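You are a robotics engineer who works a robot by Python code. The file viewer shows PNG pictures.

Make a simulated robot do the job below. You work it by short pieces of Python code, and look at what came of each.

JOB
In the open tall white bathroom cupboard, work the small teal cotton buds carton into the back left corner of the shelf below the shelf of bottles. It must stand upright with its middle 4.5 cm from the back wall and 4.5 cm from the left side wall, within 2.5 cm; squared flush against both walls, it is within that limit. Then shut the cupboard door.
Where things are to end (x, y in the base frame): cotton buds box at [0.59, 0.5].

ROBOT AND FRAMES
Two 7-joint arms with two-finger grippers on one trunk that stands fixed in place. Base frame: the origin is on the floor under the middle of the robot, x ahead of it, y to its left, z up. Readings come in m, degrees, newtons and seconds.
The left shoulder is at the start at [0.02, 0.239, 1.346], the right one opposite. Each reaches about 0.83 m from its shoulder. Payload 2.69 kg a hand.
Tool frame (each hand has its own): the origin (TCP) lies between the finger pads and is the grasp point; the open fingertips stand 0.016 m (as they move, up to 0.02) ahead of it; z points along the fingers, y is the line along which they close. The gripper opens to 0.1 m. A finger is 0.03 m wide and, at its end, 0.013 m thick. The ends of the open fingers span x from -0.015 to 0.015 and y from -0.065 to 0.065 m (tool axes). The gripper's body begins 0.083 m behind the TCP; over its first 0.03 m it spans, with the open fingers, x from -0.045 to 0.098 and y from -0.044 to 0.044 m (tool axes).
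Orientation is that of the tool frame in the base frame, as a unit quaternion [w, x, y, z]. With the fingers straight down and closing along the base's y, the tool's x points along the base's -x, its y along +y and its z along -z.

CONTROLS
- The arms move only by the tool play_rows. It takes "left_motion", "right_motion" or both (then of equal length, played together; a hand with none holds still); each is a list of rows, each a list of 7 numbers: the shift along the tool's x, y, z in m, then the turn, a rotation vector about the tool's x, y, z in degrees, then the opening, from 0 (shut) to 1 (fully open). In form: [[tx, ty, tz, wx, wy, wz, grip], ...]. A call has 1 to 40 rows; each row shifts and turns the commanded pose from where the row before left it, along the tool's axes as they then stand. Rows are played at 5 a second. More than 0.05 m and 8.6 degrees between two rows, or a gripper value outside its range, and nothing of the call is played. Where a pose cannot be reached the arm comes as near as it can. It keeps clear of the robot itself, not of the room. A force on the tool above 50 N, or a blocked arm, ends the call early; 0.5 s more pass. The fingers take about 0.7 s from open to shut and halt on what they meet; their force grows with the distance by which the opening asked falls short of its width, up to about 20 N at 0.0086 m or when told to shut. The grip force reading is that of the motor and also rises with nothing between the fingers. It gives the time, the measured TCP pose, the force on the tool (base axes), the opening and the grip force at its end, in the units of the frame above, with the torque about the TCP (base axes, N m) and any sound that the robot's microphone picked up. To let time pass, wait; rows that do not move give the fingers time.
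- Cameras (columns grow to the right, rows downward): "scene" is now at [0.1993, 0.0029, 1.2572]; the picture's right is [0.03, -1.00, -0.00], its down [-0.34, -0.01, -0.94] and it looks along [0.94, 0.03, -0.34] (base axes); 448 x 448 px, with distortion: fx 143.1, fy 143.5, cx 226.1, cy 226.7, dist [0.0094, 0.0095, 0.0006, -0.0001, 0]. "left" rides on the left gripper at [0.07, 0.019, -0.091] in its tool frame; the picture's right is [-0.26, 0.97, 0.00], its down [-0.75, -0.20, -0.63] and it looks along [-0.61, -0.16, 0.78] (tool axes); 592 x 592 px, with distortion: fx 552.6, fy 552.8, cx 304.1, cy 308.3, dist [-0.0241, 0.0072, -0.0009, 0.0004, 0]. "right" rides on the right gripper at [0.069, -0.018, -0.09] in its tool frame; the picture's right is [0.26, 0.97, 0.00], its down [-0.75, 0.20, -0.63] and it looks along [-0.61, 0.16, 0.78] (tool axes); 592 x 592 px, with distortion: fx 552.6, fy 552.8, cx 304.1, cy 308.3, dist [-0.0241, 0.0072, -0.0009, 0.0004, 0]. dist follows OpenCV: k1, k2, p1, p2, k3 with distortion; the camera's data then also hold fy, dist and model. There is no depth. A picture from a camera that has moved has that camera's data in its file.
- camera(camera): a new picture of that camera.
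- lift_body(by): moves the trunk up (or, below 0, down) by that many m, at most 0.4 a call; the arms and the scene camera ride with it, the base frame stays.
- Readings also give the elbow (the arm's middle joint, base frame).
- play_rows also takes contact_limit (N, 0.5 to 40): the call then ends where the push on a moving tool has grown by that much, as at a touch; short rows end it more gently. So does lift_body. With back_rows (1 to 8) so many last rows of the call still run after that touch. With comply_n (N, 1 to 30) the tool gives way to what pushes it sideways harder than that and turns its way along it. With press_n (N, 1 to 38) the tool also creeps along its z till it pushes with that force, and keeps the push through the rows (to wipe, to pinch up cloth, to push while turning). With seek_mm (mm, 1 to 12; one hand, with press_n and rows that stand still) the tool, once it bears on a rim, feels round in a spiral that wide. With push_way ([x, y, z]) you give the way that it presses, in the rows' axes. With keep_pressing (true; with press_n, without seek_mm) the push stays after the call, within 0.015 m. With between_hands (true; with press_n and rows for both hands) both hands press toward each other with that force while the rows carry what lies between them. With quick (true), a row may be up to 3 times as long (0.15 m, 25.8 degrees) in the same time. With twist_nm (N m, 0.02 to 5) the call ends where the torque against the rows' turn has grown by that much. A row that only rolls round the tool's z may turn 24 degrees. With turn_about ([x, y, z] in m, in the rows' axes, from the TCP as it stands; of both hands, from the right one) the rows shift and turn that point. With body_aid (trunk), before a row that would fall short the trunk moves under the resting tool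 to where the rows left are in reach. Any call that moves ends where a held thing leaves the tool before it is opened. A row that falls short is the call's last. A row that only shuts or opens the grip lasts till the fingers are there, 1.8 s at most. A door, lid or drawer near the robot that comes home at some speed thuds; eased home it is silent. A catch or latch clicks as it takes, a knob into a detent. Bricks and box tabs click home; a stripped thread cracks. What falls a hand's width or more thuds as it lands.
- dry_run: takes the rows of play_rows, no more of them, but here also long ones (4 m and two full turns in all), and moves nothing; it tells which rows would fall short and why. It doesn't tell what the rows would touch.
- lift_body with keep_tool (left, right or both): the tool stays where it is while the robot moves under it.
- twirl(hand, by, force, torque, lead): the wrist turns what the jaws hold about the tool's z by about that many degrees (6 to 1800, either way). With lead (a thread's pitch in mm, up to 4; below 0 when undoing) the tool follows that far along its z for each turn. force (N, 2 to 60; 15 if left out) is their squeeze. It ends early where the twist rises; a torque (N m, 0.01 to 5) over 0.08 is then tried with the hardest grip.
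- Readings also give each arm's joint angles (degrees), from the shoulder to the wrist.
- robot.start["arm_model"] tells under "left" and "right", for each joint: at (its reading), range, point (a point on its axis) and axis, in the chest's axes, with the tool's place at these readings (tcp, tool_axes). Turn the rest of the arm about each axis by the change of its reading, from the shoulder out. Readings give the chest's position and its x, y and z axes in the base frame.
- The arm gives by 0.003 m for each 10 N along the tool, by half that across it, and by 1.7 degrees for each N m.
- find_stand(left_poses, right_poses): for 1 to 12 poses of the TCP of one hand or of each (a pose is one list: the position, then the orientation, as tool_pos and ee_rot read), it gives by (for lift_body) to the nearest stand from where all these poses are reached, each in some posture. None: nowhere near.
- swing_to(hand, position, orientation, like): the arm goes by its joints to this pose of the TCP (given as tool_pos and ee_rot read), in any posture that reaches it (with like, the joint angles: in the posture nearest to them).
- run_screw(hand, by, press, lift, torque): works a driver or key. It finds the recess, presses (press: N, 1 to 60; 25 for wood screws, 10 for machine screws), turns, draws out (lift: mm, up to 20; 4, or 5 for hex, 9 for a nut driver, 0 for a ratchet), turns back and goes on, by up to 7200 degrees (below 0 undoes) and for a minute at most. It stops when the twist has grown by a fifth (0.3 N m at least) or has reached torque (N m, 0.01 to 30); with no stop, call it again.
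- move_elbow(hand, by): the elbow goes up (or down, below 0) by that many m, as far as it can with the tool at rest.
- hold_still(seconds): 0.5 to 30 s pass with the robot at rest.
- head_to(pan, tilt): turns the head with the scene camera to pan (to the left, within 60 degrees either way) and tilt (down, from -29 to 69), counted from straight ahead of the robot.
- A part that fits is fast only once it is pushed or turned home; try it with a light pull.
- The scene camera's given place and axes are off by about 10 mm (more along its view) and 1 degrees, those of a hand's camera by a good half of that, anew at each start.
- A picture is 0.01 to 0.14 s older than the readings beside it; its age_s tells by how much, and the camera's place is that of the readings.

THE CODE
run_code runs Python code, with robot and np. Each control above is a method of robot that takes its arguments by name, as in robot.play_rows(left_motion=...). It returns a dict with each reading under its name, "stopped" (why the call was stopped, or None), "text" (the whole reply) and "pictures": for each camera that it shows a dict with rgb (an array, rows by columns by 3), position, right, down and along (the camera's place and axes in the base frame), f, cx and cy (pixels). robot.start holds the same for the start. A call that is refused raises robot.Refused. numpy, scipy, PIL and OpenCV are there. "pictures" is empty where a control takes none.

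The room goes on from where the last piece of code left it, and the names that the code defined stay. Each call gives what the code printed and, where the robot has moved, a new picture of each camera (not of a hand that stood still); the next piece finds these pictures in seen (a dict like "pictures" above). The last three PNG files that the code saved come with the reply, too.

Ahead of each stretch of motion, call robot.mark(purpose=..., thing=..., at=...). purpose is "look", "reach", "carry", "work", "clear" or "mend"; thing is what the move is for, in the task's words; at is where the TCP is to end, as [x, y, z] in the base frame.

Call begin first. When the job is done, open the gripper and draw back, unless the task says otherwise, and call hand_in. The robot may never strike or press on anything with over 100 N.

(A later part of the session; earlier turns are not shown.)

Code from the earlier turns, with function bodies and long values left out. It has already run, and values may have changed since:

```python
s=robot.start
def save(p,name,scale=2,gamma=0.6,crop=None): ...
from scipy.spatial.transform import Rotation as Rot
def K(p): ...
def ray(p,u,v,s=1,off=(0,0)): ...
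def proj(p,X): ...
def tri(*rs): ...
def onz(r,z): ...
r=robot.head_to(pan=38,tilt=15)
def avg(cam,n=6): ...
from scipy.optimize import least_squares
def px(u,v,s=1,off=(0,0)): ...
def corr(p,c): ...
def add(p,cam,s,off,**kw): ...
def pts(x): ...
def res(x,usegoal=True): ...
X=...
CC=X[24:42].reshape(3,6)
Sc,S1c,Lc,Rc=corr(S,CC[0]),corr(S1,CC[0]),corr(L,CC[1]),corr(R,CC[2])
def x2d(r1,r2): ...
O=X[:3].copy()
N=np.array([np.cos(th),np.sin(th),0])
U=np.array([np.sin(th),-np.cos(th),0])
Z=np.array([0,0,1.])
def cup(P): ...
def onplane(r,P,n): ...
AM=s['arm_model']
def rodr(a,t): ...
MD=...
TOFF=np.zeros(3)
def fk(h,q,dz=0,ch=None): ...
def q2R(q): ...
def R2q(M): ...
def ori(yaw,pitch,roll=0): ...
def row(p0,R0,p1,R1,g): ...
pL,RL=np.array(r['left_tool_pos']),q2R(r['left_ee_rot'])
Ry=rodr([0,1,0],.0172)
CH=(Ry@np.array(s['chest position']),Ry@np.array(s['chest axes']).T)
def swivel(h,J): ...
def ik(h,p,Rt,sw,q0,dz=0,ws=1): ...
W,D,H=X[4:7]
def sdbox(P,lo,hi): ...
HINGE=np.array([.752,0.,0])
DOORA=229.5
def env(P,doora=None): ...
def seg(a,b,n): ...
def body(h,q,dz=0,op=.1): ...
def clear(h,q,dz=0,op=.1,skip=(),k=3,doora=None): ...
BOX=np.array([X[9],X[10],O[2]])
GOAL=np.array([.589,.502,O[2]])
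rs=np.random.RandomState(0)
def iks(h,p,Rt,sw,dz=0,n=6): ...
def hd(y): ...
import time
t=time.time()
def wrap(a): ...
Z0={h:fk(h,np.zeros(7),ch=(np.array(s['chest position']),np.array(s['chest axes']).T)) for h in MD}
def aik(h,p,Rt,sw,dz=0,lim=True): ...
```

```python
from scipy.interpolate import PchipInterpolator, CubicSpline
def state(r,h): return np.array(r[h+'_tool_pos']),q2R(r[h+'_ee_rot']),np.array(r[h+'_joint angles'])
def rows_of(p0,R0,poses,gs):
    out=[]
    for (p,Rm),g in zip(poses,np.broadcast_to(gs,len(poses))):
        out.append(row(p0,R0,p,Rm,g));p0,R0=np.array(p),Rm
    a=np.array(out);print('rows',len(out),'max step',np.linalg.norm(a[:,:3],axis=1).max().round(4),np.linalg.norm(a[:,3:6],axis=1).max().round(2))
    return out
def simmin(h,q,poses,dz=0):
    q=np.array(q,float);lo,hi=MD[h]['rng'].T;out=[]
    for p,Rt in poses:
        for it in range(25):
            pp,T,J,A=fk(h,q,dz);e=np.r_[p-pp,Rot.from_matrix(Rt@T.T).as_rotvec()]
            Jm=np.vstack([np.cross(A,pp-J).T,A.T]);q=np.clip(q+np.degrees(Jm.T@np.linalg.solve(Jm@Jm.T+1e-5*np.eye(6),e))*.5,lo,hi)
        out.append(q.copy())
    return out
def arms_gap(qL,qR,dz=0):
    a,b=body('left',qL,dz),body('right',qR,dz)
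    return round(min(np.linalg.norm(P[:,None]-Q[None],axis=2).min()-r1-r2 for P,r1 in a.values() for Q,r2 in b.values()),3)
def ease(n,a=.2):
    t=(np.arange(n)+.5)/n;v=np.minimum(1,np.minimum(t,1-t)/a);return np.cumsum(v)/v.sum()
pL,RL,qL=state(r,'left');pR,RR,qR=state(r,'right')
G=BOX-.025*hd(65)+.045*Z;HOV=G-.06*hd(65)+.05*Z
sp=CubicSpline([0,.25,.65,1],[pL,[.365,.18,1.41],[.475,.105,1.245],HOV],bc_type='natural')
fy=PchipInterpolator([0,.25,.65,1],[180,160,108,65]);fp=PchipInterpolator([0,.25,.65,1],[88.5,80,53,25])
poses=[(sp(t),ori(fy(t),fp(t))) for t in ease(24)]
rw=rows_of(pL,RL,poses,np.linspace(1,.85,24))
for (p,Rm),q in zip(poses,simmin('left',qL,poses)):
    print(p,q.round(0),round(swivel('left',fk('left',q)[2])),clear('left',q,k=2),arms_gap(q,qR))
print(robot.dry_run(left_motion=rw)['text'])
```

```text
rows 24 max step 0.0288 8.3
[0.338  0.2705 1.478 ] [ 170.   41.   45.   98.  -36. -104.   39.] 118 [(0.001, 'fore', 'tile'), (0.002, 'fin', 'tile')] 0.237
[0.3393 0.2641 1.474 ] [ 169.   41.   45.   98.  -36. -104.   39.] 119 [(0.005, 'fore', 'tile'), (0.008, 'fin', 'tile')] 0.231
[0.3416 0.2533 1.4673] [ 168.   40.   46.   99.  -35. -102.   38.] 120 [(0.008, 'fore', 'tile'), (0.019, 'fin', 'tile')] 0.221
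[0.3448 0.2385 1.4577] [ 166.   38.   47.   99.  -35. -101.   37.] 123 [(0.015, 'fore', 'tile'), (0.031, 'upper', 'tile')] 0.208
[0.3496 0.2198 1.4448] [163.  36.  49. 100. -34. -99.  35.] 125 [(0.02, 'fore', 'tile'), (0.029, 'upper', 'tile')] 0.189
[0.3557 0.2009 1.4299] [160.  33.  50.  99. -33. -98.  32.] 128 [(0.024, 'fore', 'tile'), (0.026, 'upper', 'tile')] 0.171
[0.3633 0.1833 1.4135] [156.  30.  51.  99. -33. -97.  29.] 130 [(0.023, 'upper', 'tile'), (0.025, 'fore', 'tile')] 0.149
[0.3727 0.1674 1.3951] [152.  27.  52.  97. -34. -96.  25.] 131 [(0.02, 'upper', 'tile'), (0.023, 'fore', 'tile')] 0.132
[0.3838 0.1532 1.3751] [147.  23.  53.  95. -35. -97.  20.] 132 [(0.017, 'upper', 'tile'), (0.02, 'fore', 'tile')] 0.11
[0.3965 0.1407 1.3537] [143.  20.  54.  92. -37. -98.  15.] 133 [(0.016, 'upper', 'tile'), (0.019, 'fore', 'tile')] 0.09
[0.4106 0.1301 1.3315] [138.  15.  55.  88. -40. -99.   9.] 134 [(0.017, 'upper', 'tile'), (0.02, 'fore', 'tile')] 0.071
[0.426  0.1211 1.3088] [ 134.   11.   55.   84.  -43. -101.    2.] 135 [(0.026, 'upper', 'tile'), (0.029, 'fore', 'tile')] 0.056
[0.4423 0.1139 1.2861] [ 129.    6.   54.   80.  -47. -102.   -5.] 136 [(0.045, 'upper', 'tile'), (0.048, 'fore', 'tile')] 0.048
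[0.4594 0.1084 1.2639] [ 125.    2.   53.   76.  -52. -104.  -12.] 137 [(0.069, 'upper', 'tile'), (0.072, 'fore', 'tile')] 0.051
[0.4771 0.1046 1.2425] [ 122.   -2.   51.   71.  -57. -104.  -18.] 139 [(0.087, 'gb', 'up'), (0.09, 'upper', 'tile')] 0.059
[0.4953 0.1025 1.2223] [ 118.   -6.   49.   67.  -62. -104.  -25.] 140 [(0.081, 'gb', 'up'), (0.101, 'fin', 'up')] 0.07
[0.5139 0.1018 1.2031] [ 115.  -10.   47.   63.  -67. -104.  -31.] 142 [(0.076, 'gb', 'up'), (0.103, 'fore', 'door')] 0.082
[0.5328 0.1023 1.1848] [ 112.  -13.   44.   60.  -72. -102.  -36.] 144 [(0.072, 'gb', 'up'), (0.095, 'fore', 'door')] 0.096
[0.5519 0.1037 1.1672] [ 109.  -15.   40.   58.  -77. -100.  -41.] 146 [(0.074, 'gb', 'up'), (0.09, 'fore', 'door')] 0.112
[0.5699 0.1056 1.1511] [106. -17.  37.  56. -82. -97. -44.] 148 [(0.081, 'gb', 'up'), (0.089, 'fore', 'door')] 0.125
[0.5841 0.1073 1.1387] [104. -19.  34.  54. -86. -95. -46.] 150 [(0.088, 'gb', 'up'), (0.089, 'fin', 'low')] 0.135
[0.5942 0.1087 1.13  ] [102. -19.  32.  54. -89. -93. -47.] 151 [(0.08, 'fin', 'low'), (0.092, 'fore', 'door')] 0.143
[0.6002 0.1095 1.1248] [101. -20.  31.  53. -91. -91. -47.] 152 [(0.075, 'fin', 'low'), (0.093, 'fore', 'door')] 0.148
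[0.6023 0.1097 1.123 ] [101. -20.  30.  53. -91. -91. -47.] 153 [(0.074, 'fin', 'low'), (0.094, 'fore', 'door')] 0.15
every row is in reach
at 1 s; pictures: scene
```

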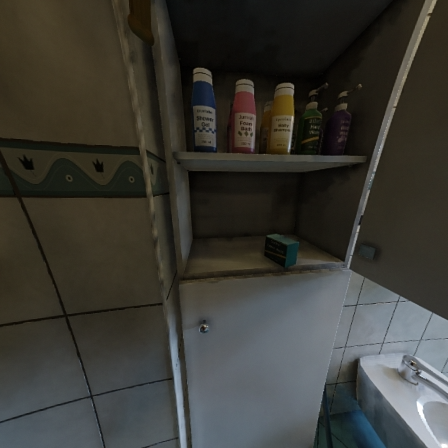

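```python
def show(h,qs,dz=0,op=.1,other=None,**kw):
    for q in qs:
        p,T,J,A=fk(h,q,dz);print(p.round(3),np.round(q),round(swivel(h,J)),'pitch',round(np.degrees(np.arcsin(-T[2,2]))),'roll',round(np.degrees(np.arcsin(T[2,1]))),clear(h,q,dz,op,k=2,**kw),'' if other is None else (arms_gap(q,other,dz) if h=='left' else arms_gap(other,q,dz)))
HOV=G-.05*hd(65)+.05*Z
qh=aik('left',HOV,ori(65,30),158)[0]
show('left',np.linspace(qL,qh,13),other=qR)
qg=aik('left',G+.02*Z,ori(65,30),165)[0]
print('carry minnorm')
for yw in (75,85):
    C=O+.052*U+(D-.056)*N;PL=C-.025*hd(yw)+.045*Z
    poses=[(G+(PL-G)*t+.02*Z,ori(65+(yw-65)*t,30)) for t in np.linspace(0,1,9)]
    show('left',simmin('left',qg,poses),op=.05)
    print('carry joint')
    show('left',np.linspace(qg,aik('left',*poses[-1],210)[0],9),op=.05)
```

```text
[0.338 0.273 1.48 ] [ 172.   40.   42.   97.  -35. -104.   37.] 120 pitch 89 roll 0 [(-0.001, 'fin', 'tile'), (0.001, 'fore', 'tile')] 0.24
[0.375 0.274 1.461] [ 166.   35.   41.   94.  -39. -102.   30.] 126 pitch 84 roll 5 [(-0.002, 'fore', 'tile'), (0.029, 'fin', 'tile')] 0.235
[0.41  0.275 1.44 ] [ 161.   30.   40.   90.  -44. -101.   23.] 132 pitch 78 roll 11 [(-0.002, 'fore', 'tile'), (0.005, 'fin', 'up')] 0.229
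[0.443 0.274 1.416] [155.  25.  38.  87. -48. -99.  16.] 137 pitch 72 roll 15 [(-0.021, 'fin', 'up'), (-0.003, 'gb', 'up')] 0.21
[0.473 0.272 1.389] [149.  20.  37.  83. -52. -97.   9.] 142 pitch 66 roll 20 [(-0.043, 'fin', 'up'), (-0.014, 'gb', 'up')] 0.186
[0.502 0.267 1.361] [144.  15.  36.  80. -56. -96.   2.] 145 pitch 60 roll 23 [(-0.052, 'fin', 'up'), (-0.02, 'gb', 'up')] 0.169
[0.527 0.259 1.331] [138.  10.  35.  76. -60. -94.  -6.] 149 pitch 55 roll 25 [(-0.055, 'fin', 'up'), (-0.021, 'gb', 'up')] 0.16
[0.551 0.248 1.3  ] [133.   5.  33.  73. -64. -93. -13.] 152 pitch 49 roll 25 [(-0.043, 'fin', 'up'), (-0.016, 'gb', 'up')] 0.146
[0.57  0.232 1.267] [127.   1.  32.  69. -68. -91. -20.] 154 pitch 44 roll 22 [(-0.018, 'gb', 'up'), (-0.007, 'fin', 'up')] 0.134
[0.587 0.211 1.232] [121.  -4.  31.  66. -72. -89. -27.] 156 pitch 39 roll 19 [(-0.017, 'gb', 'up'), (0.018, 'wr', 'up')] 0.128
[0.599 0.186 1.196] [116.  -9.  30.  62. -76. -88. -34.] 157 pitch 35 roll 13 [(-0.006, 'gb', 'up'), (0.056, 'wr', 'up')] 0.127
[0.606 0.155 1.16 ] [110. -14.  28.  59. -80. -86. -41.] 158 pitch 32 roll 7 [(0.035, 'gb', 'up'), (0.102, 'fin', 'low')] 0.133
[0.607 0.119 1.123] [104. -19.  27.  55. -84. -85. -48.] 158 pitch 30 roll 0 [(0.073, 'fin', 'low'), (0.087, 'gb', 'up')] 0.14
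carry minnorm
[0.628 0.164 1.093] [101. -18.  18.  53. -81. -77. -50.] 165 pitch 30 roll 0 [(0.043, 'fin', 'low'), (0.076, 'gb', 'low')] 
[0.621 0.202 1.093] [104. -14.  17.  61. -82. -74. -46.] 166 pitch 30 roll 0 [(0.043, 'fin', 'low'), (0.068, 'gb', 'low')] 
[0.615 0.24  1.093] [107. -11.  15.  67. -84. -71. -43.] 168 pitch 30 roll 0 [(0.043, 'fin', 'low'), (0.068, 'gb', 'low')] 
[0.609 0.278 1.093] [108.  -7.  14.  71. -85. -69. -41.] 169 pitch 30 roll 0 [(0.043, 'fin', 'low'), (0.068, 'gb', 'low')] 
[0.603 0.316 1.093] [110.  -4.  11.  75. -87. -66. -39.] 170 pitch 30 roll 0 [(0.043, 'fin', 'low'), (0.063, 'fore', 'up')] 
[0.597 0.354 1.093] [111.  -0.   9.  77. -89. -64. -38.] 171 pitch 30 roll 0 [(0.043, 'fin', 'low'), (0.044, 'fore', 'up')] 
[0.591 0.392 1.093] [112.   3.   7.  79. -91. -62. -37.] 172 pitch 30 roll 0 [(0.025, 'fore', 'up'), (0.043, 'fin', 'low')] 
[0.585 0.43  1.093] [112.   6.   4.  79. -93. -59. -37.] 174 pitch 30 roll 0 [(0.007, 'fore', 'up'), (0.028, 'upper', 'tile')] 
[0.578 0.468 1.093] [112.  10.   2.  79. -95. -57. -38.] 175 pitch 30 roll 0 [(-0.009, 'fore', 'up'), (0.01, 'upper', 'tile')] 
carry joint
[0.628 0.164 1.093] [101. -18.  18.  53. -81. -77. -50.] 165 pitch 30 roll 0 [(0.043, 'fin', 'low'), (0.076, 'gb', 'low')] 
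[0.631 0.195 1.083] [102. -17.  13.  56. -79. -72. -49.] 170 pitch 30 roll -1 [(0.033, 'fin', 'low'), (0.058, 'gb', 'low')] 
[0.631 0.229 1.076] [103. -16.   7.  60. -77. -66. -48.] 176 pitch 30 roll -1 [(0.025, 'fin', 'low'), (0.049, 'gb', 'low')] 
[0.629 0.265 1.071] [104. -16.   1.  63. -75. -61. -47.] -178 pitch 30 roll -2 [(0.019, 'fin', 'low'), (0.043, 'gb', 'low')] 
[0.625 0.304 1.068] [104. -15.  -4.  66. -72. -56. -47.] -172 pitch 30 roll -2 [(0.017, 'fin', 'low'), (0.041, 'gb', 'low')] 
[0.618 0.345 1.069] [105. -14. -10.  69. -70. -50. -46.] -166 pitch 30 roll -2 [(0.018, 'fin', 'low'), (0.042, 'gb', 'low')] 
[0.607 0.386 1.074] [106. -13. -15.  73. -68. -45. -45.] -161 pitch 30 roll -2 [(0.023, 'fin', 'low'), (0.047, 'gb', 'low')] 
[0.594 0.427 1.082] [107. -12. -21.  76. -65. -40. -44.] -155 pitch 30 roll -1 [(0.031, 'fin', 'low'), (0.038, 'fore', 'up')] 
[0.579 0.468 1.093] [108. -12. -27.  79. -63. -34. -44.] -150 pitch 30 roll 0 [(0.019, 'fin', 'lw'), (0.021, 'fore', 'up')] 
[0.628 0.164 1.093] [101. -18.  18.  53. -81. -77. -50.] 165 pitch 30 roll 0 [(0.043, 'fin', 'low'), (0.076, 'gb', 'low')] 
[0.622 0.202 1.093] [103. -14.  17.  59. -82. -75. -47.] 166 pitch 30 roll 0 [(0.043, 'fin', 'low'), (0.068, 'gb', 'low')] 
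[0.616 0.24  1.093] [105. -11.  16.  63. -82. -74. -44.] 167 pitch 30 roll 0 [(0.043, 'fin', 'low'), (0.068, 'gb', 'low')] 
[0.611 0.278 1.093] [106.  -7.  14.  66. -83. -72. -43.] 168 pitch 30 roll 0 [(0.043, 'fin', 'low'), (0.068, 'gb', 'low')] 
[0.605 0.316 1.093] [107.  -4.  13.  68. -83. -71. -42.] 169 pitch 30 roll 0 [(0.043, 'fin', 'low'), (0.06, 'fore', 'up')] 
[0.6   0.354 1.093] [108.  -0.  11.  70. -84. -69. -42.] 169 pitch 30 roll 0 [(0.04, 'fore', 'up'), (0.043, 'fin', 'low')] 
[0.594 0.392 1.093] [108.   3.   9.  70. -84. -68. -42.] 170 pitch 30 roll 0 [(0.02, 'fore', 'up'), (0.043, 'fin', 'low')] 
[0.588 0.43  1.093] [108.   7.   7.  69. -85. -67. -43.] 171 pitch 30 roll 0 [(0.003, 'fore', 'up'), (0.027, 'upper', 'tile')] 
[0.583 0.467 1.093] [107.  10.   6.  68. -85. -66. -44.] 171 pitch 30 roll 0 [(-0.013, 'fore', 'up'), (0.01, 'upper', 'tile')] 
carry joint
[0.628 0.164 1.093] [101. -18.  18.  53. -81. -77. -50.] 165 pitch 30 roll 0 [(0.043, 'fin', 'low'), (0.076, 'gb', 'low')] 
[0.627 0.198 1.083] [101. -17.  13.  55. -77. -73. -50.] 170 pitch 30 roll -2 [(0.032, 'fin', 'low'), (0.058, 'gb', 'low')] 
[0.625 0.234 1.075] [102. -16.   7.  57. -73. -69. -51.] 176 pitch 31 roll -3 [(0.023, 'fin', 'low'), (0.049, 'gb', 'low')] 
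[0.622 0.272 1.071] [102. -15.   1.  59. -68. -65. -52.] -178 pitch 31 roll -3 [(0.018, 'fin', 'low'), (0.044, 'gb', 'low')] 
[0.617 0.31  1.069] [102. -14.  -5.  60. -64. -61. -52.] -172 pitch 31 roll -4 [(0.016, 'fin', 'low'), (0.042, 'gb', 'low')] 
[0.61 0.35 1.07] [103. -13. -10.  62. -60. -57. -53.] -167 pitch 31 roll -4 [(0.017, 'fin', 'low'), (0.043, 'gb', 'low')] 
[0.602 0.389 1.074] [103. -12. -16.  64. -55. -53. -54.] -161 pitch 31 roll -3 [(0.022, 'fin', 'low'), (0.048, 'gb', 'low')] 
[0.593 0.428 1.082] [103. -11. -22.  66. -51. -49. -54.] -155 pitch 30 roll -2 [(0.031, 'fin', 'low'), (0.033, 'fore', 'up')] 
[0.583 0.467 1.093] [104. -10. -27.  68. -47. -45. -55.] -150 pitch 30 roll 0 [(0.016, 'fore', 'up'), (0.023, 'fin', 'lw')]
at 1 s; pictures: none, as the robot has not moved
```

```python
DZ=-.12
M1=np.array([.37,.14,1.45])
poses1=[(pL+(M1-pL)*np.array([t**1.5,t,t]),ori(180-45*t**1.4,88.5-12*t**1.4)) for t in ease(10,.25)]
rw1=rows_of(pL,RL,poses1,1)
qs1=simmin('left',qL,poses1);show('left',qs1,other=qR)
HOV=G-.05*hd(65)+.055*Z
M2=M1+DZ*Z
poses2=[(M2+(HOV-M2)*np.array([t,t,1-(1-t)**1.4])+[0,.02*np.sin(np.pi*t),0],ori(135-70*t,76.5-49.5*t)) for t in ease(14,.25)]
rw2=rows_of(M2,poses1[-1][1],poses2,1)
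show('left',simmin('left',qs1[-1],poses2,DZ),DZ,other=qR)
```

```text
rows 10 max step 0.0188 7.96
[0.338 0.269 1.477] [ 170.   41.   45.   98.  -36. -104.   39.] 118 pitch 88 roll 0 [(0.002, 'fore', 'tile'), (0.003, 'fin', 'tile')] 0.236
[0.339 0.259 1.476] [ 169.   40.   46.   98.  -35. -104.   39.] 120 pitch 88 roll 0 [(0.009, 'fore', 'tile'), (0.012, 'fin', 'tile')] 0.226
[0.341 0.241 1.472] [ 167.   38.   48.   97.  -34. -103.   36.] 122 pitch 87 roll 0 [(0.016, 'fore', 'tile'), (0.031, 'fin', 'tile')] 0.209
[0.345 0.224 1.469] [ 165.   36.   50.   97.  -33. -103.   33.] 124 pitch 86 roll 0 [(0.023, 'fore', 'tile'), (0.034, 'upper', 'tile')] 0.193
[0.349 0.206 1.465] [ 162.   33.   52.   95.  -33. -103.   29.] 126 pitch 84 roll 0 [(0.029, 'fore', 'tile'), (0.034, 'upper', 'tile')] 0.177
[0.354 0.189 1.461] [ 159.   30.   54.   94.  -32. -103.   24.] 128 pitch 82 roll 0 [(0.034, 'fore', 'tile'), (0.034, 'upper', 'tile')] 0.155
[0.359 0.171 1.457] [ 156.   27.   56.   92.  -32. -104.   19.] 129 pitch 80 roll 0 [(0.034, 'upper', 'tile'), (0.037, 'fore', 'tile')] 0.131
[0.365 0.154 1.453] [ 153.   24.   58.   89.  -33. -106.   13.] 131 pitch 78 roll 0 [(0.036, 'upper', 'tile'), (0.039, 'fore', 'tile')] 0.107
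[0.369 0.143 1.451] [ 152.   22.   60.   88.  -34. -107.    9.] 131 pitch 77 roll 0 [(0.039, 'upper', 'tile'), (0.042, 'fore', 'tile')] 0.092
[0.37 0.14 1.45] [ 151.   21.   60.   87.  -34. -107.    8.] 132 pitch 77 roll 0 [(0.039, 'upper', 'tile'), (0.042, 'fore', 'tile')] 0.088
rows 14 max step 0.0336 8.11
[0.373 0.141 1.326] [ 150.   21.   60.   87.  -35. -107.    7.] 132 pitch 76 roll 0 [(0.038, 'upper', 'tile'), (0.041, 'fore', 'tile')] 0.086
[0.383 0.142 1.315] [ 148.   20.   60.   86.  -37. -108.    4.] 132 pitch 74 roll 0 [(0.035, 'upper', 'tile'), (0.038, 'fore', 'tile')] 0.083
[0.399 0.145 1.296] [ 145.   18.   59.   84.  -40. -109.   -2.] 132 pitch 70 roll 0 [(0.03, 'upper', 'tile'), (0.033, 'fore', 'tile')] 0.084
[0.421 0.148 1.272] [ 140.   15.   59.   82.  -45. -110.   -9.] 132 pitch 66 roll 0 [(0.027, 'upper', 'tile'), (0.03, 'fore', 'tile')] 0.071
[0.444 0.15  1.248] [ 136.   11.   57.   79.  -50. -111.  -17.] 133 pitch 61 roll 0 [(0.028, 'upper', 'tile'), (0.031, 'fore', 'tile')] 0.059
[0.466 0.151 1.226] [ 133.    8.   56.   76.  -56. -111.  -24.] 135 pitch 56 roll 0 [(0.039, 'upper', 'tile'), (0.042, 'fore', 'tile')] 0.058
[0.488 0.149 1.205] [ 129.    4.   54.   73.  -62. -110.  -31.] 136 pitch 52 roll 0 [(0.049, 'gb', 'up'), (0.056, 'upper', 'tile')] 0.054
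[0.511 0.147 1.185] [ 126.    1.   52.   70.  -68. -109.  -37.] 138 pitch 47 roll 0 [(0.044, 'gb', 'up'), (0.075, 'upper', 'tile')] 0.052
[0.533 0.142 1.167] [ 123.   -3.   50.   68.  -74. -107.  -43.] 140 pitch 42 roll 0 [(0.049, 'gb', 'up'), (0.094, 'upper', 'tile')] 0.055
[0.555 0.136 1.152] [ 121.   -6.   47.   65.  -79. -104.  -47.] 143 pitch 38 roll 0 [(0.06, 'gb', 'up'), (0.101, 'fin', 'low')] 0.061
[0.578 0.129 1.139] [ 118.   -9.   45.   63.  -85. -101.  -51.] 145 pitch 33 roll 0 [(0.073, 'gb', 'up'), (0.088, 'fin', 'low')] 0.07
[0.594 0.123 1.131] [117. -11.  43.  62. -89. -99. -54.] 147 pitch 30 roll 0 [(0.081, 'fin', 'low'), (0.082, 'gb', 'up')] 0.076
[0.603 0.12  1.129] [116. -12.  42.  61. -91. -97. -55.] 148 pitch 28 roll 0 [(0.079, 'fin', 'low'), (0.086, 'gb', 'up')] 0.08
[0.606 0.119 1.128] [116. -13.  41.  61. -92. -97. -55.] 148 pitch 27 roll 0 [(0.078, 'fin', 'low'), (0.087, 'gb', 'up')] 0.081
at 1 s; pictures: none, as the robot has not moved
```

```python
def rep(r,h='left',**kw):
    p,Rm,q=state(r,h);dz=r['chest position'][2]-s['chest position'][2]
    pp,T,J,A=fk(h,q,dz)
    print('t',r['time_s'],'stopped',r['stopped'],'| p',p,'yaw',np.degrees(np.arctan2(Rm[0,1],-Rm[1,1])).round(1),'pitch',np.degrees(np.arcsin(-Rm[2,2])).round(1),'roll',np.degrees(np.arcsin(Rm[2,1])).round(1))
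    print(' q',q,'sw',swivel(h,J).round(),'elbow',r[h+'_elbow'],J[3],'model err',pp-p,'chest',r['chest position'],r['chest axes'][0])
    print(' F',r[h+'_wrist_force'],'T',r[h+'_wrist_torque'],'open',r[h+'_opening'],'gf',r[h+'_grasp_force'],clear(h,q,dz,r[h+'_opening'],**kw))
    ex=[k for k in r if k not in s]
    if ex: print({k:r[k] for k in ex})
robot.mark(purpose="reach",thing="cotton buds carton",at=[float(v) for v in G])
r=robot.play_rows(left_motion=rw1);rep(r)
```

```text
t 4.8 stopped None | p [0.3683 0.1403 1.4512] yaw 134.8 pitch 76.5 roll 0.2
 q [ 153.    20.1   57.9   87.3  -32.8 -106.2    6.3] sw 134.0 elbow [0.1734, 0.324, 1.6167] [0.2027 0.3261 1.6127] model err [-0.0004  0.0002  0.0007] chest [0.0235, -0.0018, 1.3452] [0.9999, -0.0002, -0.0172]
 F [-1.1, -0.7, 0.1] T [-0.02, 0.03, 0.02] open 0.1001 gf 0.0 [(0.048, 'upper', 'tile'), (0.051, 'fore', 'tile'), (0.116, 'gb', 'tile')]
{"left joints allow a turn about the tool's z of": [180.0, -210.0]}
at 5 s; pictures: scene, left
```

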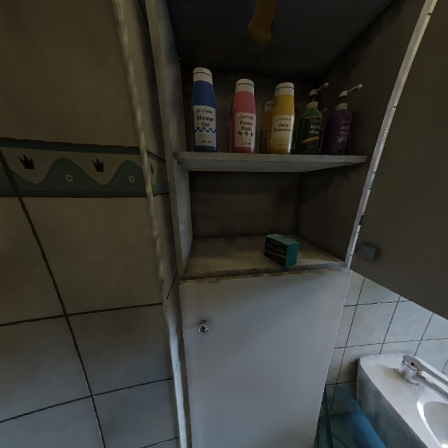

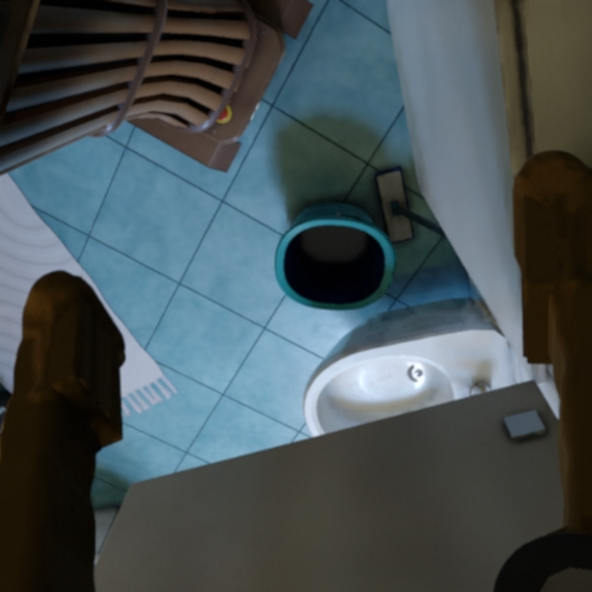

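```python
L2=seen['left'];L2c=corr(L2,CC[1]);save(L2,'a.png',2)
for z in (1.012,1.02):
    a=onz(ray(L2c,130,484),z);b=onz(ray(L2c,534,380),z);print(a,b,np.linalg.norm(a-b),np.degrees(np.arctan2(*(a-b)[1::-1])))
print('hinge corner',tri(ray(Sc,682,713,3),ray(Lc,375,722,2),ray(Rc,650,540,2),ray(L2c,534,380),ray(S1c,795,1030,8,(250,140))))
print('mop',proj(L2c,X[18:24].reshape(2,3)))
for uv in [(0,172),(120,125),(200,133),(228,170),(310,10)]:
    o,d=ray(L2c,*uv);print(uv,[onz((o,d),z) for z in (1.2,.9,.6,.25)])
```

```text
[ 0.3935 -0.4095  1.012 ] [ 0.7415 -0.0006  1.012 ] 0.5369387395224897 -130.39990433373674
[ 0.3928 -0.4008  1.02  ] [0.7358 0.0021 1.02  ] 0.5291289162387556 -130.4086768797792
hinge corner (array([0.7387, 0.0012, 1.0142]), [0.0029, 0.0005, 0.0013, 0.0013, 0.0022])
mop [[374.4001 171.8856]
 [400.5702 165.4673]]
(0, 172) [array([0.1967, 0.0093, 1.2   ]), array([ 0.0734, -0.1394,  0.9   ]), array([-0.0499, -0.2881,  0.6   ]), array([-0.1937, -0.4615,  0.25  ])]
(120, 125) [array([0.2568, 0.079 , 1.2   ]), array([ 0.1831, -0.0122,  0.9   ]), array([ 0.1095, -0.1033,  0.6   ]), array([ 0.0236, -0.2097,  0.25  ])]
(200, 133) [array([0.3037, 0.1004, 1.2   ]), array([0.2689, 0.0269, 0.9   ]), array([ 0.234 , -0.0465,  0.6   ]), array([ 0.1934, -0.1322,  0.25  ])]
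(228, 170) [array([0.3299, 0.0883, 1.2   ]), array([0.3166, 0.005 , 0.9   ]), array([ 0.3033, -0.0784,  0.6   ]), array([ 0.2878, -0.1757,  0.25  ])]
(310, 10) [array([0.3299, 0.1956, 1.2   ]), array([0.3166, 0.2009, 0.9   ]), array([0.3033, 0.2062, 0.6   ]), array([0.2878, 0.2123, 0.25  ])]
at 5 s; pictures: a.png
```

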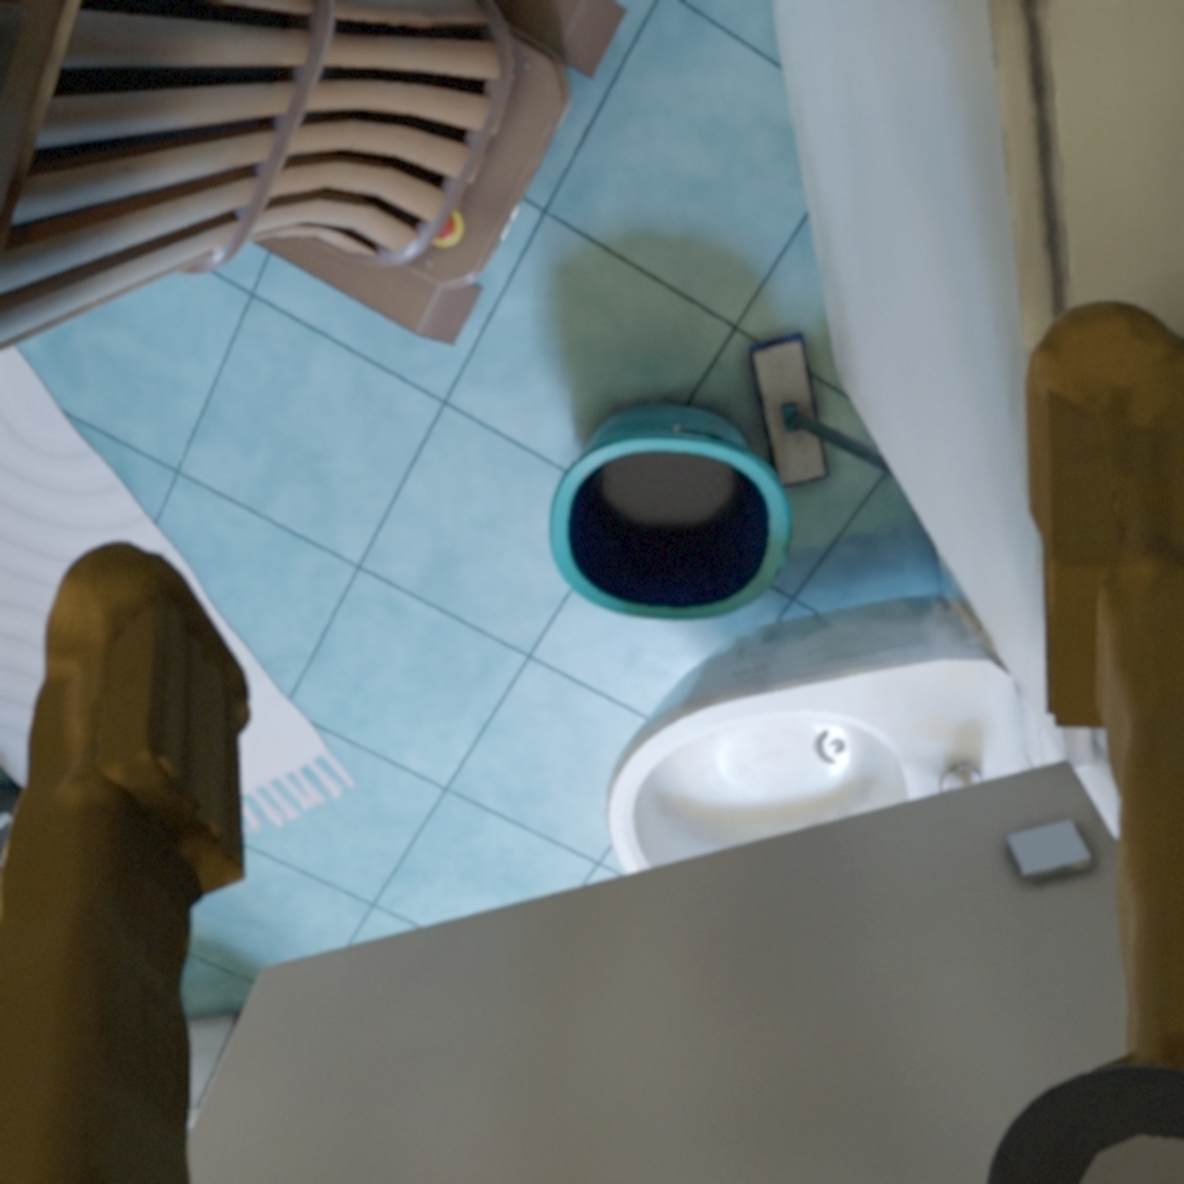

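```python
HINGE=np.array([.739,.001,0]);DOORA=229.6
for dz in (-.05,-.1,-.15,-.2):
  for yw in (70,80):
    C=O+.052*U+(D-.056)*N;PL=C-.025*hd(yw)+.045*Z
    for sw in (180,200,215):
        q=aik('left',PL+.02*Z,ori(yw,25),sw,dz)[0];print(dz,yw,sw,q.round(),clear('left',q,dz,.065,k=4))
```

```text
-0.05 70 180 [ 119.    6.   -3.   88. -100.  -55.  -33.] [(0.01, 'fin', 'lw'), (0.013, 'fore', 'up'), (0.023, 'upper', 'tile'), (0.026, 'fore', 'tile')]
-0.05 70 200 [117.  -7. -18.  88. -86. -41. -32.] [(0.01, 'fin', 'lw'), (0.033, 'fore', 'up'), (0.035, 'gb', 'lw'), (0.037, 'fin', 'tile')]
-0.05 70 215 [113. -16. -30.  88. -73. -30. -35.] [(0.01, 'fin', 'lw'), (0.035, 'gb', 'lw'), (0.037, 'fin', 'tile'), (0.038, 'fin', 'back')]
-0.05 80 180 [115.   5.  -2.  78. -86. -61. -41.] [(0.011, 'fore', 'up'), (0.015, 'fin', 'lw'), (0.031, 'fin', 'back'), (0.033, 'upper', 'tile')]
-0.05 80 200 [113.  -7. -18.  78. -69. -49. -45.] [(0.015, 'fin', 'lw'), (0.028, 'fore', 'up'), (0.031, 'fin', 'back'), (0.042, 'fin', 'tile')]
-0.05 80 215 [109. -15. -31.  78. -52. -40. -51.] [(0.015, 'fin', 'lw'), (0.031, 'fin', 'back'), (0.042, 'fin', 'tile'), (0.044, 'fin', 'low')]
-0.1 70 180 [127.   5.  -4.  91. -97. -55. -38.] [(0.01, 'fin', 'lw'), (0.022, 'fore', 'up'), (0.023, 'upper', 'tile'), (0.026, 'fore', 'tile')]
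-0.1 70 200 [124.  -8. -19.  91. -83. -40. -39.] [(0.01, 'fin', 'lw'), (0.035, 'gb', 'lw'), (0.037, 'fin', 'tile'), (0.038, 'fin', 'back')]
-0.1 70 215 [119. -17. -31.  91. -69. -29. -43.] [(0.01, 'fin', 'lw'), (0.035, 'gb', 'lw'), (0.037, 'fin', 'tile'), (0.038, 'fin', 'back')]
-0.1 80 180 [122.   4.  -3.  80. -84. -62. -46.] [(0.015, 'fin', 'lw'), (0.02, 'fore', 'up'), (0.03, 'upper', 'tile'), (0.031, 'fin', 'back')]
-0.1 80 200 [120.  -8. -19.  80. -66. -49. -50.] [(0.015, 'fin', 'lw'), (0.031, 'fin', 'back'), (0.037, 'fore', 'up'), (0.042, 'fin', 'tile')]
-0.1 80 215 [116. -16. -31.  80. -50. -40. -57.] [(0.015, 'fin', 'lw'), (0.031, 'fin', 'back'), (0.042, 'fin', 'tile'), (0.044, 'fin', 'low')]
-0.15 70 180 [133.   5.  -5.  92. -93. -54. -45.] [(0.01, 'fin', 'lw'), (0.026, 'fore', 'tile'), (0.028, 'upper', 'tile'), (0.034, 'fore', 'up')]
-0.15 70 200 [130.  -9. -19.  92. -78. -39. -47.] [(0.01, 'fin', 'lw'), (0.035, 'gb', 'lw'), (0.037, 'fin', 'tile'), (0.038, 'fin', 'back')]
-0.15 70 215 [126. -18. -31.  92. -63. -29. -53.] [(0.01, 'fin', 'lw'), (0.035, 'gb', 'lw'), (0.037, 'fin', 'tile'), (0.038, 'fin', 'back')]
-0.15 80 180 [128.   4.  -3.  82. -81. -62. -51.] [(0.015, 'fin', 'lw'), (0.031, 'fin', 'back'), (0.031, 'upper', 'tile'), (0.032, 'fore', 'up')]
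-0.15 80 200 [126.  -8. -19.  82. -64. -49. -56.] [(0.015, 'fin', 'lw'), (0.031, 'fin', 'back'), (0.042, 'fin', 'tile'), (0.044, 'fin', 'low')]
-0.15 80 215 [122. -17. -31.  82. -47. -41. -64.] [(0.015, 'fin', 'lw'), (0.031, 'fin', 'back'), (0.042, 'fin', 'tile'), (0.044, 'fin', 'low')]
-0.2 70 180 [139.   4.  -5.  92. -88. -54. -53.] [(0.01, 'fin', 'lw'), (0.026, 'fore', 'tile'), (0.035, 'gb', 'lw'), (0.037, 'fin', 'tile')]
-0.2 70 200 [136.  -9. -20.  92. -73. -39. -56.] [(0.01, 'fin', 'lw'), (0.035, 'gb', 'lw'), (0.037, 'fin', 'tile'), (0.038, 'fin', 'back')]
-0.2 70 215 [131. -18. -32.  92. -55. -29. -65.] [(0.01, 'fin', 'lw'), (0.035, 'gb', 'lw'), (0.037, 'fin', 'tile'), (0.038, 'fin', 'back')]
-0.2 80 180 [134.   4.  -4.  81. -78. -63. -58.] [(0.015, 'fin', 'lw'), (0.031, 'fin', 'back'), (0.033, 'fore', 'tile'), (0.036, 'upper', 'tile')]
-0.2 80 200 [131.  -9. -19.  81. -60. -51. -63.] [(0.015, 'fin', 'lw'), (0.031, 'fin', 'back'), (0.042, 'fin', 'tile'), (0.044, 'fin', 'low')]
-0.2 80 215 [127. -17. -32.  81. -43. -43. -72.] [(0.015, 'fin', 'lw'), (0.031, 'fin', 'back'), (0.042, 'fin', 'tile'), (0.044, 'fin', 'low')]
at 5 s; pictures: none, as the robot has not moved
```

```python
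robot.mark(purpose="reach",thing="cotton buds carton",at=[float(v) for v in G])
r=robot.lift_body(by=-.15);rep(r);rep(r,'right')
DZ=r['chest position'][2]-s['chest position'][2]
pL,RL,qL=state(r,'left');pR,RR,qR=state(r,'right')
HOV=G-.05*hd(65)+.05*Z
poses2=[(pL+(HOV-pL)*np.array([t,t,1-(1-t)**1.5])+[0,.022*np.sin(np.pi*t),0],ori(135-70*t,76.5-51.5*t)) for t in ease(14,.25)]
rw2=rows_of(pL,RL,poses2,np.linspace(1,.85,14))
show('left',simmin('left',qL,poses2,DZ),DZ,other=qR)
print(robot.dry_run(left_motion=rw2)['text'])
```

```text
t 7.4 stopped None | p [0.3687 0.1403 1.3018] yaw 134.8 pitch 76.5 roll 0.2
 q [ 152.3   20.3   58.6   87.   -33.4 -106.4    6.7] sw 133.0 elbow [0.1789, 0.3286, 1.4646] [0.2056 0.327  1.462 ] model err [0.0014 0.0001 0.0008] chest [0.0198, 0.0002, 1.1965] [0.9999, -0.0001, -0.0172]
 F [0.0, 0.7, -0.4] T [-0.01, -0.01, 0.02] open 0.1001 gf 0.0 [(0.045, 'upper', 'tile'), (0.048, 'fore', 'tile'), (0.116, 'gb', 'tile')]
t 7.4 stopped None | p [ 0.4199 -0.0996  1.3583] yaw 180.0 pitch 89.9 roll -0.1
 q [158.4   8.4  45.   68.6 -22.  -99.8  37.4] sw 150.0 elbow [0.1573, -0.2672, 1.4899] [ 0.1856 -0.2651  1.4857] model err [ 0.002   0.0003 -0.0001] chest [0.0198, 0.0002, 1.1965] [0.9999, -0.0001, -0.0172]
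 F [0.2, 0.0, -0.1] T [-0.01, 0.0, 0.01] open 0.0998 gf 0.1 [(0.113, 'gb', 'door'), (0.12, 'fin', 'door'), (0.135, 'fore', 'door')]
rows 14 max step 0.0325 8.22
[0.372 0.141 1.298] [ 152.   20.   59.   87.  -34. -107.    6.] 133 pitch 76 roll 0 [(0.043, 'upper', 'tile'), (0.046, 'fore', 'tile')] 0.087
[0.382 0.143 1.288] [ 149.   19.   58.   86.  -36. -107.    3.] 133 pitch 74 roll 0 [(0.04, 'upper', 'tile'), (0.043, 'fore', 'tile')] 0.083
[0.398 0.146 1.27 ] [ 146.   17.   58.   84.  -39. -109.   -3.] 133 pitch 70 roll 0 [(0.035, 'upper', 'tile'), (0.038, 'fore', 'tile')] 0.084
[0.42  0.149 1.247] [ 142.   14.   57.   81.  -44. -110.  -10.] 134 pitch 65 roll 0 [(0.032, 'upper', 'tile'), (0.035, 'fore', 'tile')] 0.071
[0.443 0.152 1.225] [ 137.   11.   56.   78.  -49. -111.  -18.] 135 pitch 60 roll 0 [(0.033, 'upper', 'tile'), (0.036, 'fore', 'tile')] 0.057
[0.465 0.153 1.205] [ 134.    7.   55.   75.  -55. -112.  -25.] 137 pitch 56 roll 0 [(0.044, 'upper', 'tile'), (0.047, 'fore', 'tile')] 0.055
[0.488 0.152 1.186] [ 131.    4.   53.   72.  -61. -111.  -32.] 138 pitch 51 roll 0 [(0.05, 'gb', 'up'), (0.06, 'upper', 'tile')] 0.052
[0.51  0.149 1.169] [ 128.   -0.   51.   70.  -67. -110.  -39.] 140 pitch 46 roll 0 [(0.051, 'gb', 'up'), (0.079, 'upper', 'tile')] 0.046
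[0.533 0.144 1.154] [ 125.   -4.   49.   67.  -73. -108.  -44.] 142 pitch 41 roll 0 [(0.059, 'gb', 'up'), (0.098, 'upper', 'tile')] 0.046
[0.555 0.137 1.141] [ 122.   -7.   47.   65.  -79. -105.  -49.] 145 pitch 36 roll 0 [(0.07, 'gb', 'up'), (0.09, 'fin', 'low')] 0.049
[0.578 0.13  1.131] [ 120.  -10.   44.   63.  -84. -102.  -53.] 147 pitch 31 roll 0 [(0.08, 'fin', 'low'), (0.082, 'gb', 'up')] 0.057
[0.594 0.124 1.125] [ 119.  -12.   42.   62.  -88. -100.  -55.] 149 pitch 28 roll 0 [(0.076, 'fin', 'low'), (0.089, 'fore', 'door')] 0.062
[0.603 0.12  1.123] [118. -13.  41.  61. -90. -98. -57.] 150 pitch 26 roll 0 [(0.074, 'fin', 'low'), (0.087, 'fore', 'door')] 0.065
[0.606 0.119 1.123] [118. -13.  41.  61. -91. -97. -57.] 150 pitch 25 roll 0 [(0.074, 'fin', 'low'), (0.086, 'fore', 'door')] 0.066
every row is in reach
at 7 s; pictures: scene, right, left
```

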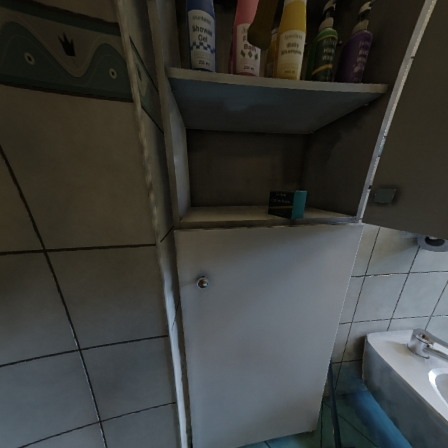

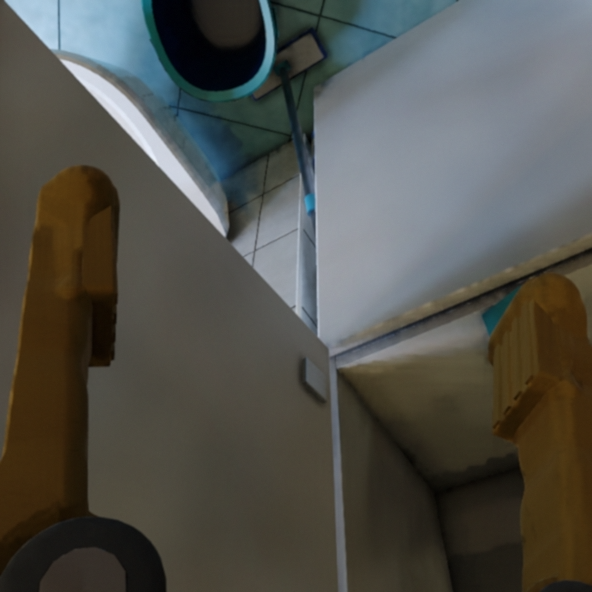

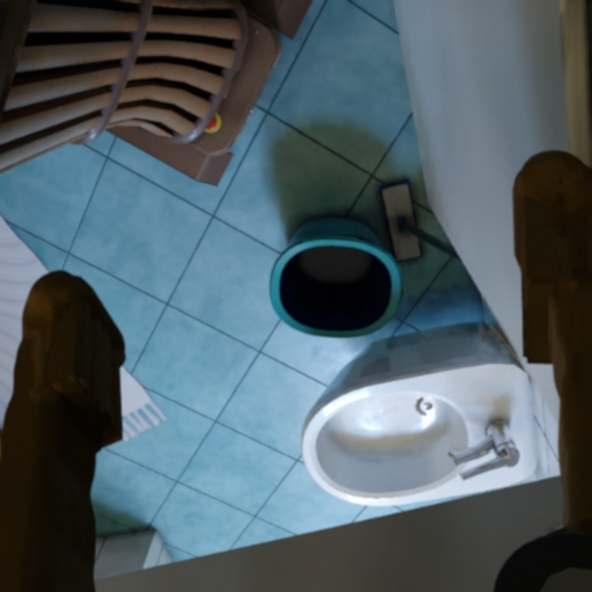

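```python
S2,L3,R3=seen['scene'],seen['left'],seen['right']
robot.mark(purpose="reach",thing="cotton buds carton",at=[float(v) for v in G])
r=robot.play_rows(left_motion=rw2);rep(r)
L4=avg('left',3);S4=avg('scene',3);save(L4,'a.png',2);save(S4,'b.png',6,crop=(150,60,400,260))
```

```text
t 11.3 stopped None | p [0.6065 0.1187 1.1231] yaw 65.4 pitch 25.2 roll -0.1
 q [120.7 -17.4  32.3  59.8 -82.3 -92.3 -57.9] sw 160.0 elbow [0.2919, 0.1277, 1.3303] [0.3181 0.1273 1.3247] model err [0.002  0.0013 0.0002] chest [0.0199, 0.0001, 1.1964] [0.9998, -0.0001, -0.0173]
 F [0.0, 0.4, 0.3] T [0.0, 0.01, 0.01] open 0.0858 gf 0.0 [(0.074, 'fin', 'low'), (0.084, 'fore', 'door'), (0.084, 'wr', 'door')]
{"left joints allow a turn about the tool's z of": [110.0, 0.0]}
at 11 s; pictures: scene, left, a.png, b.png
```

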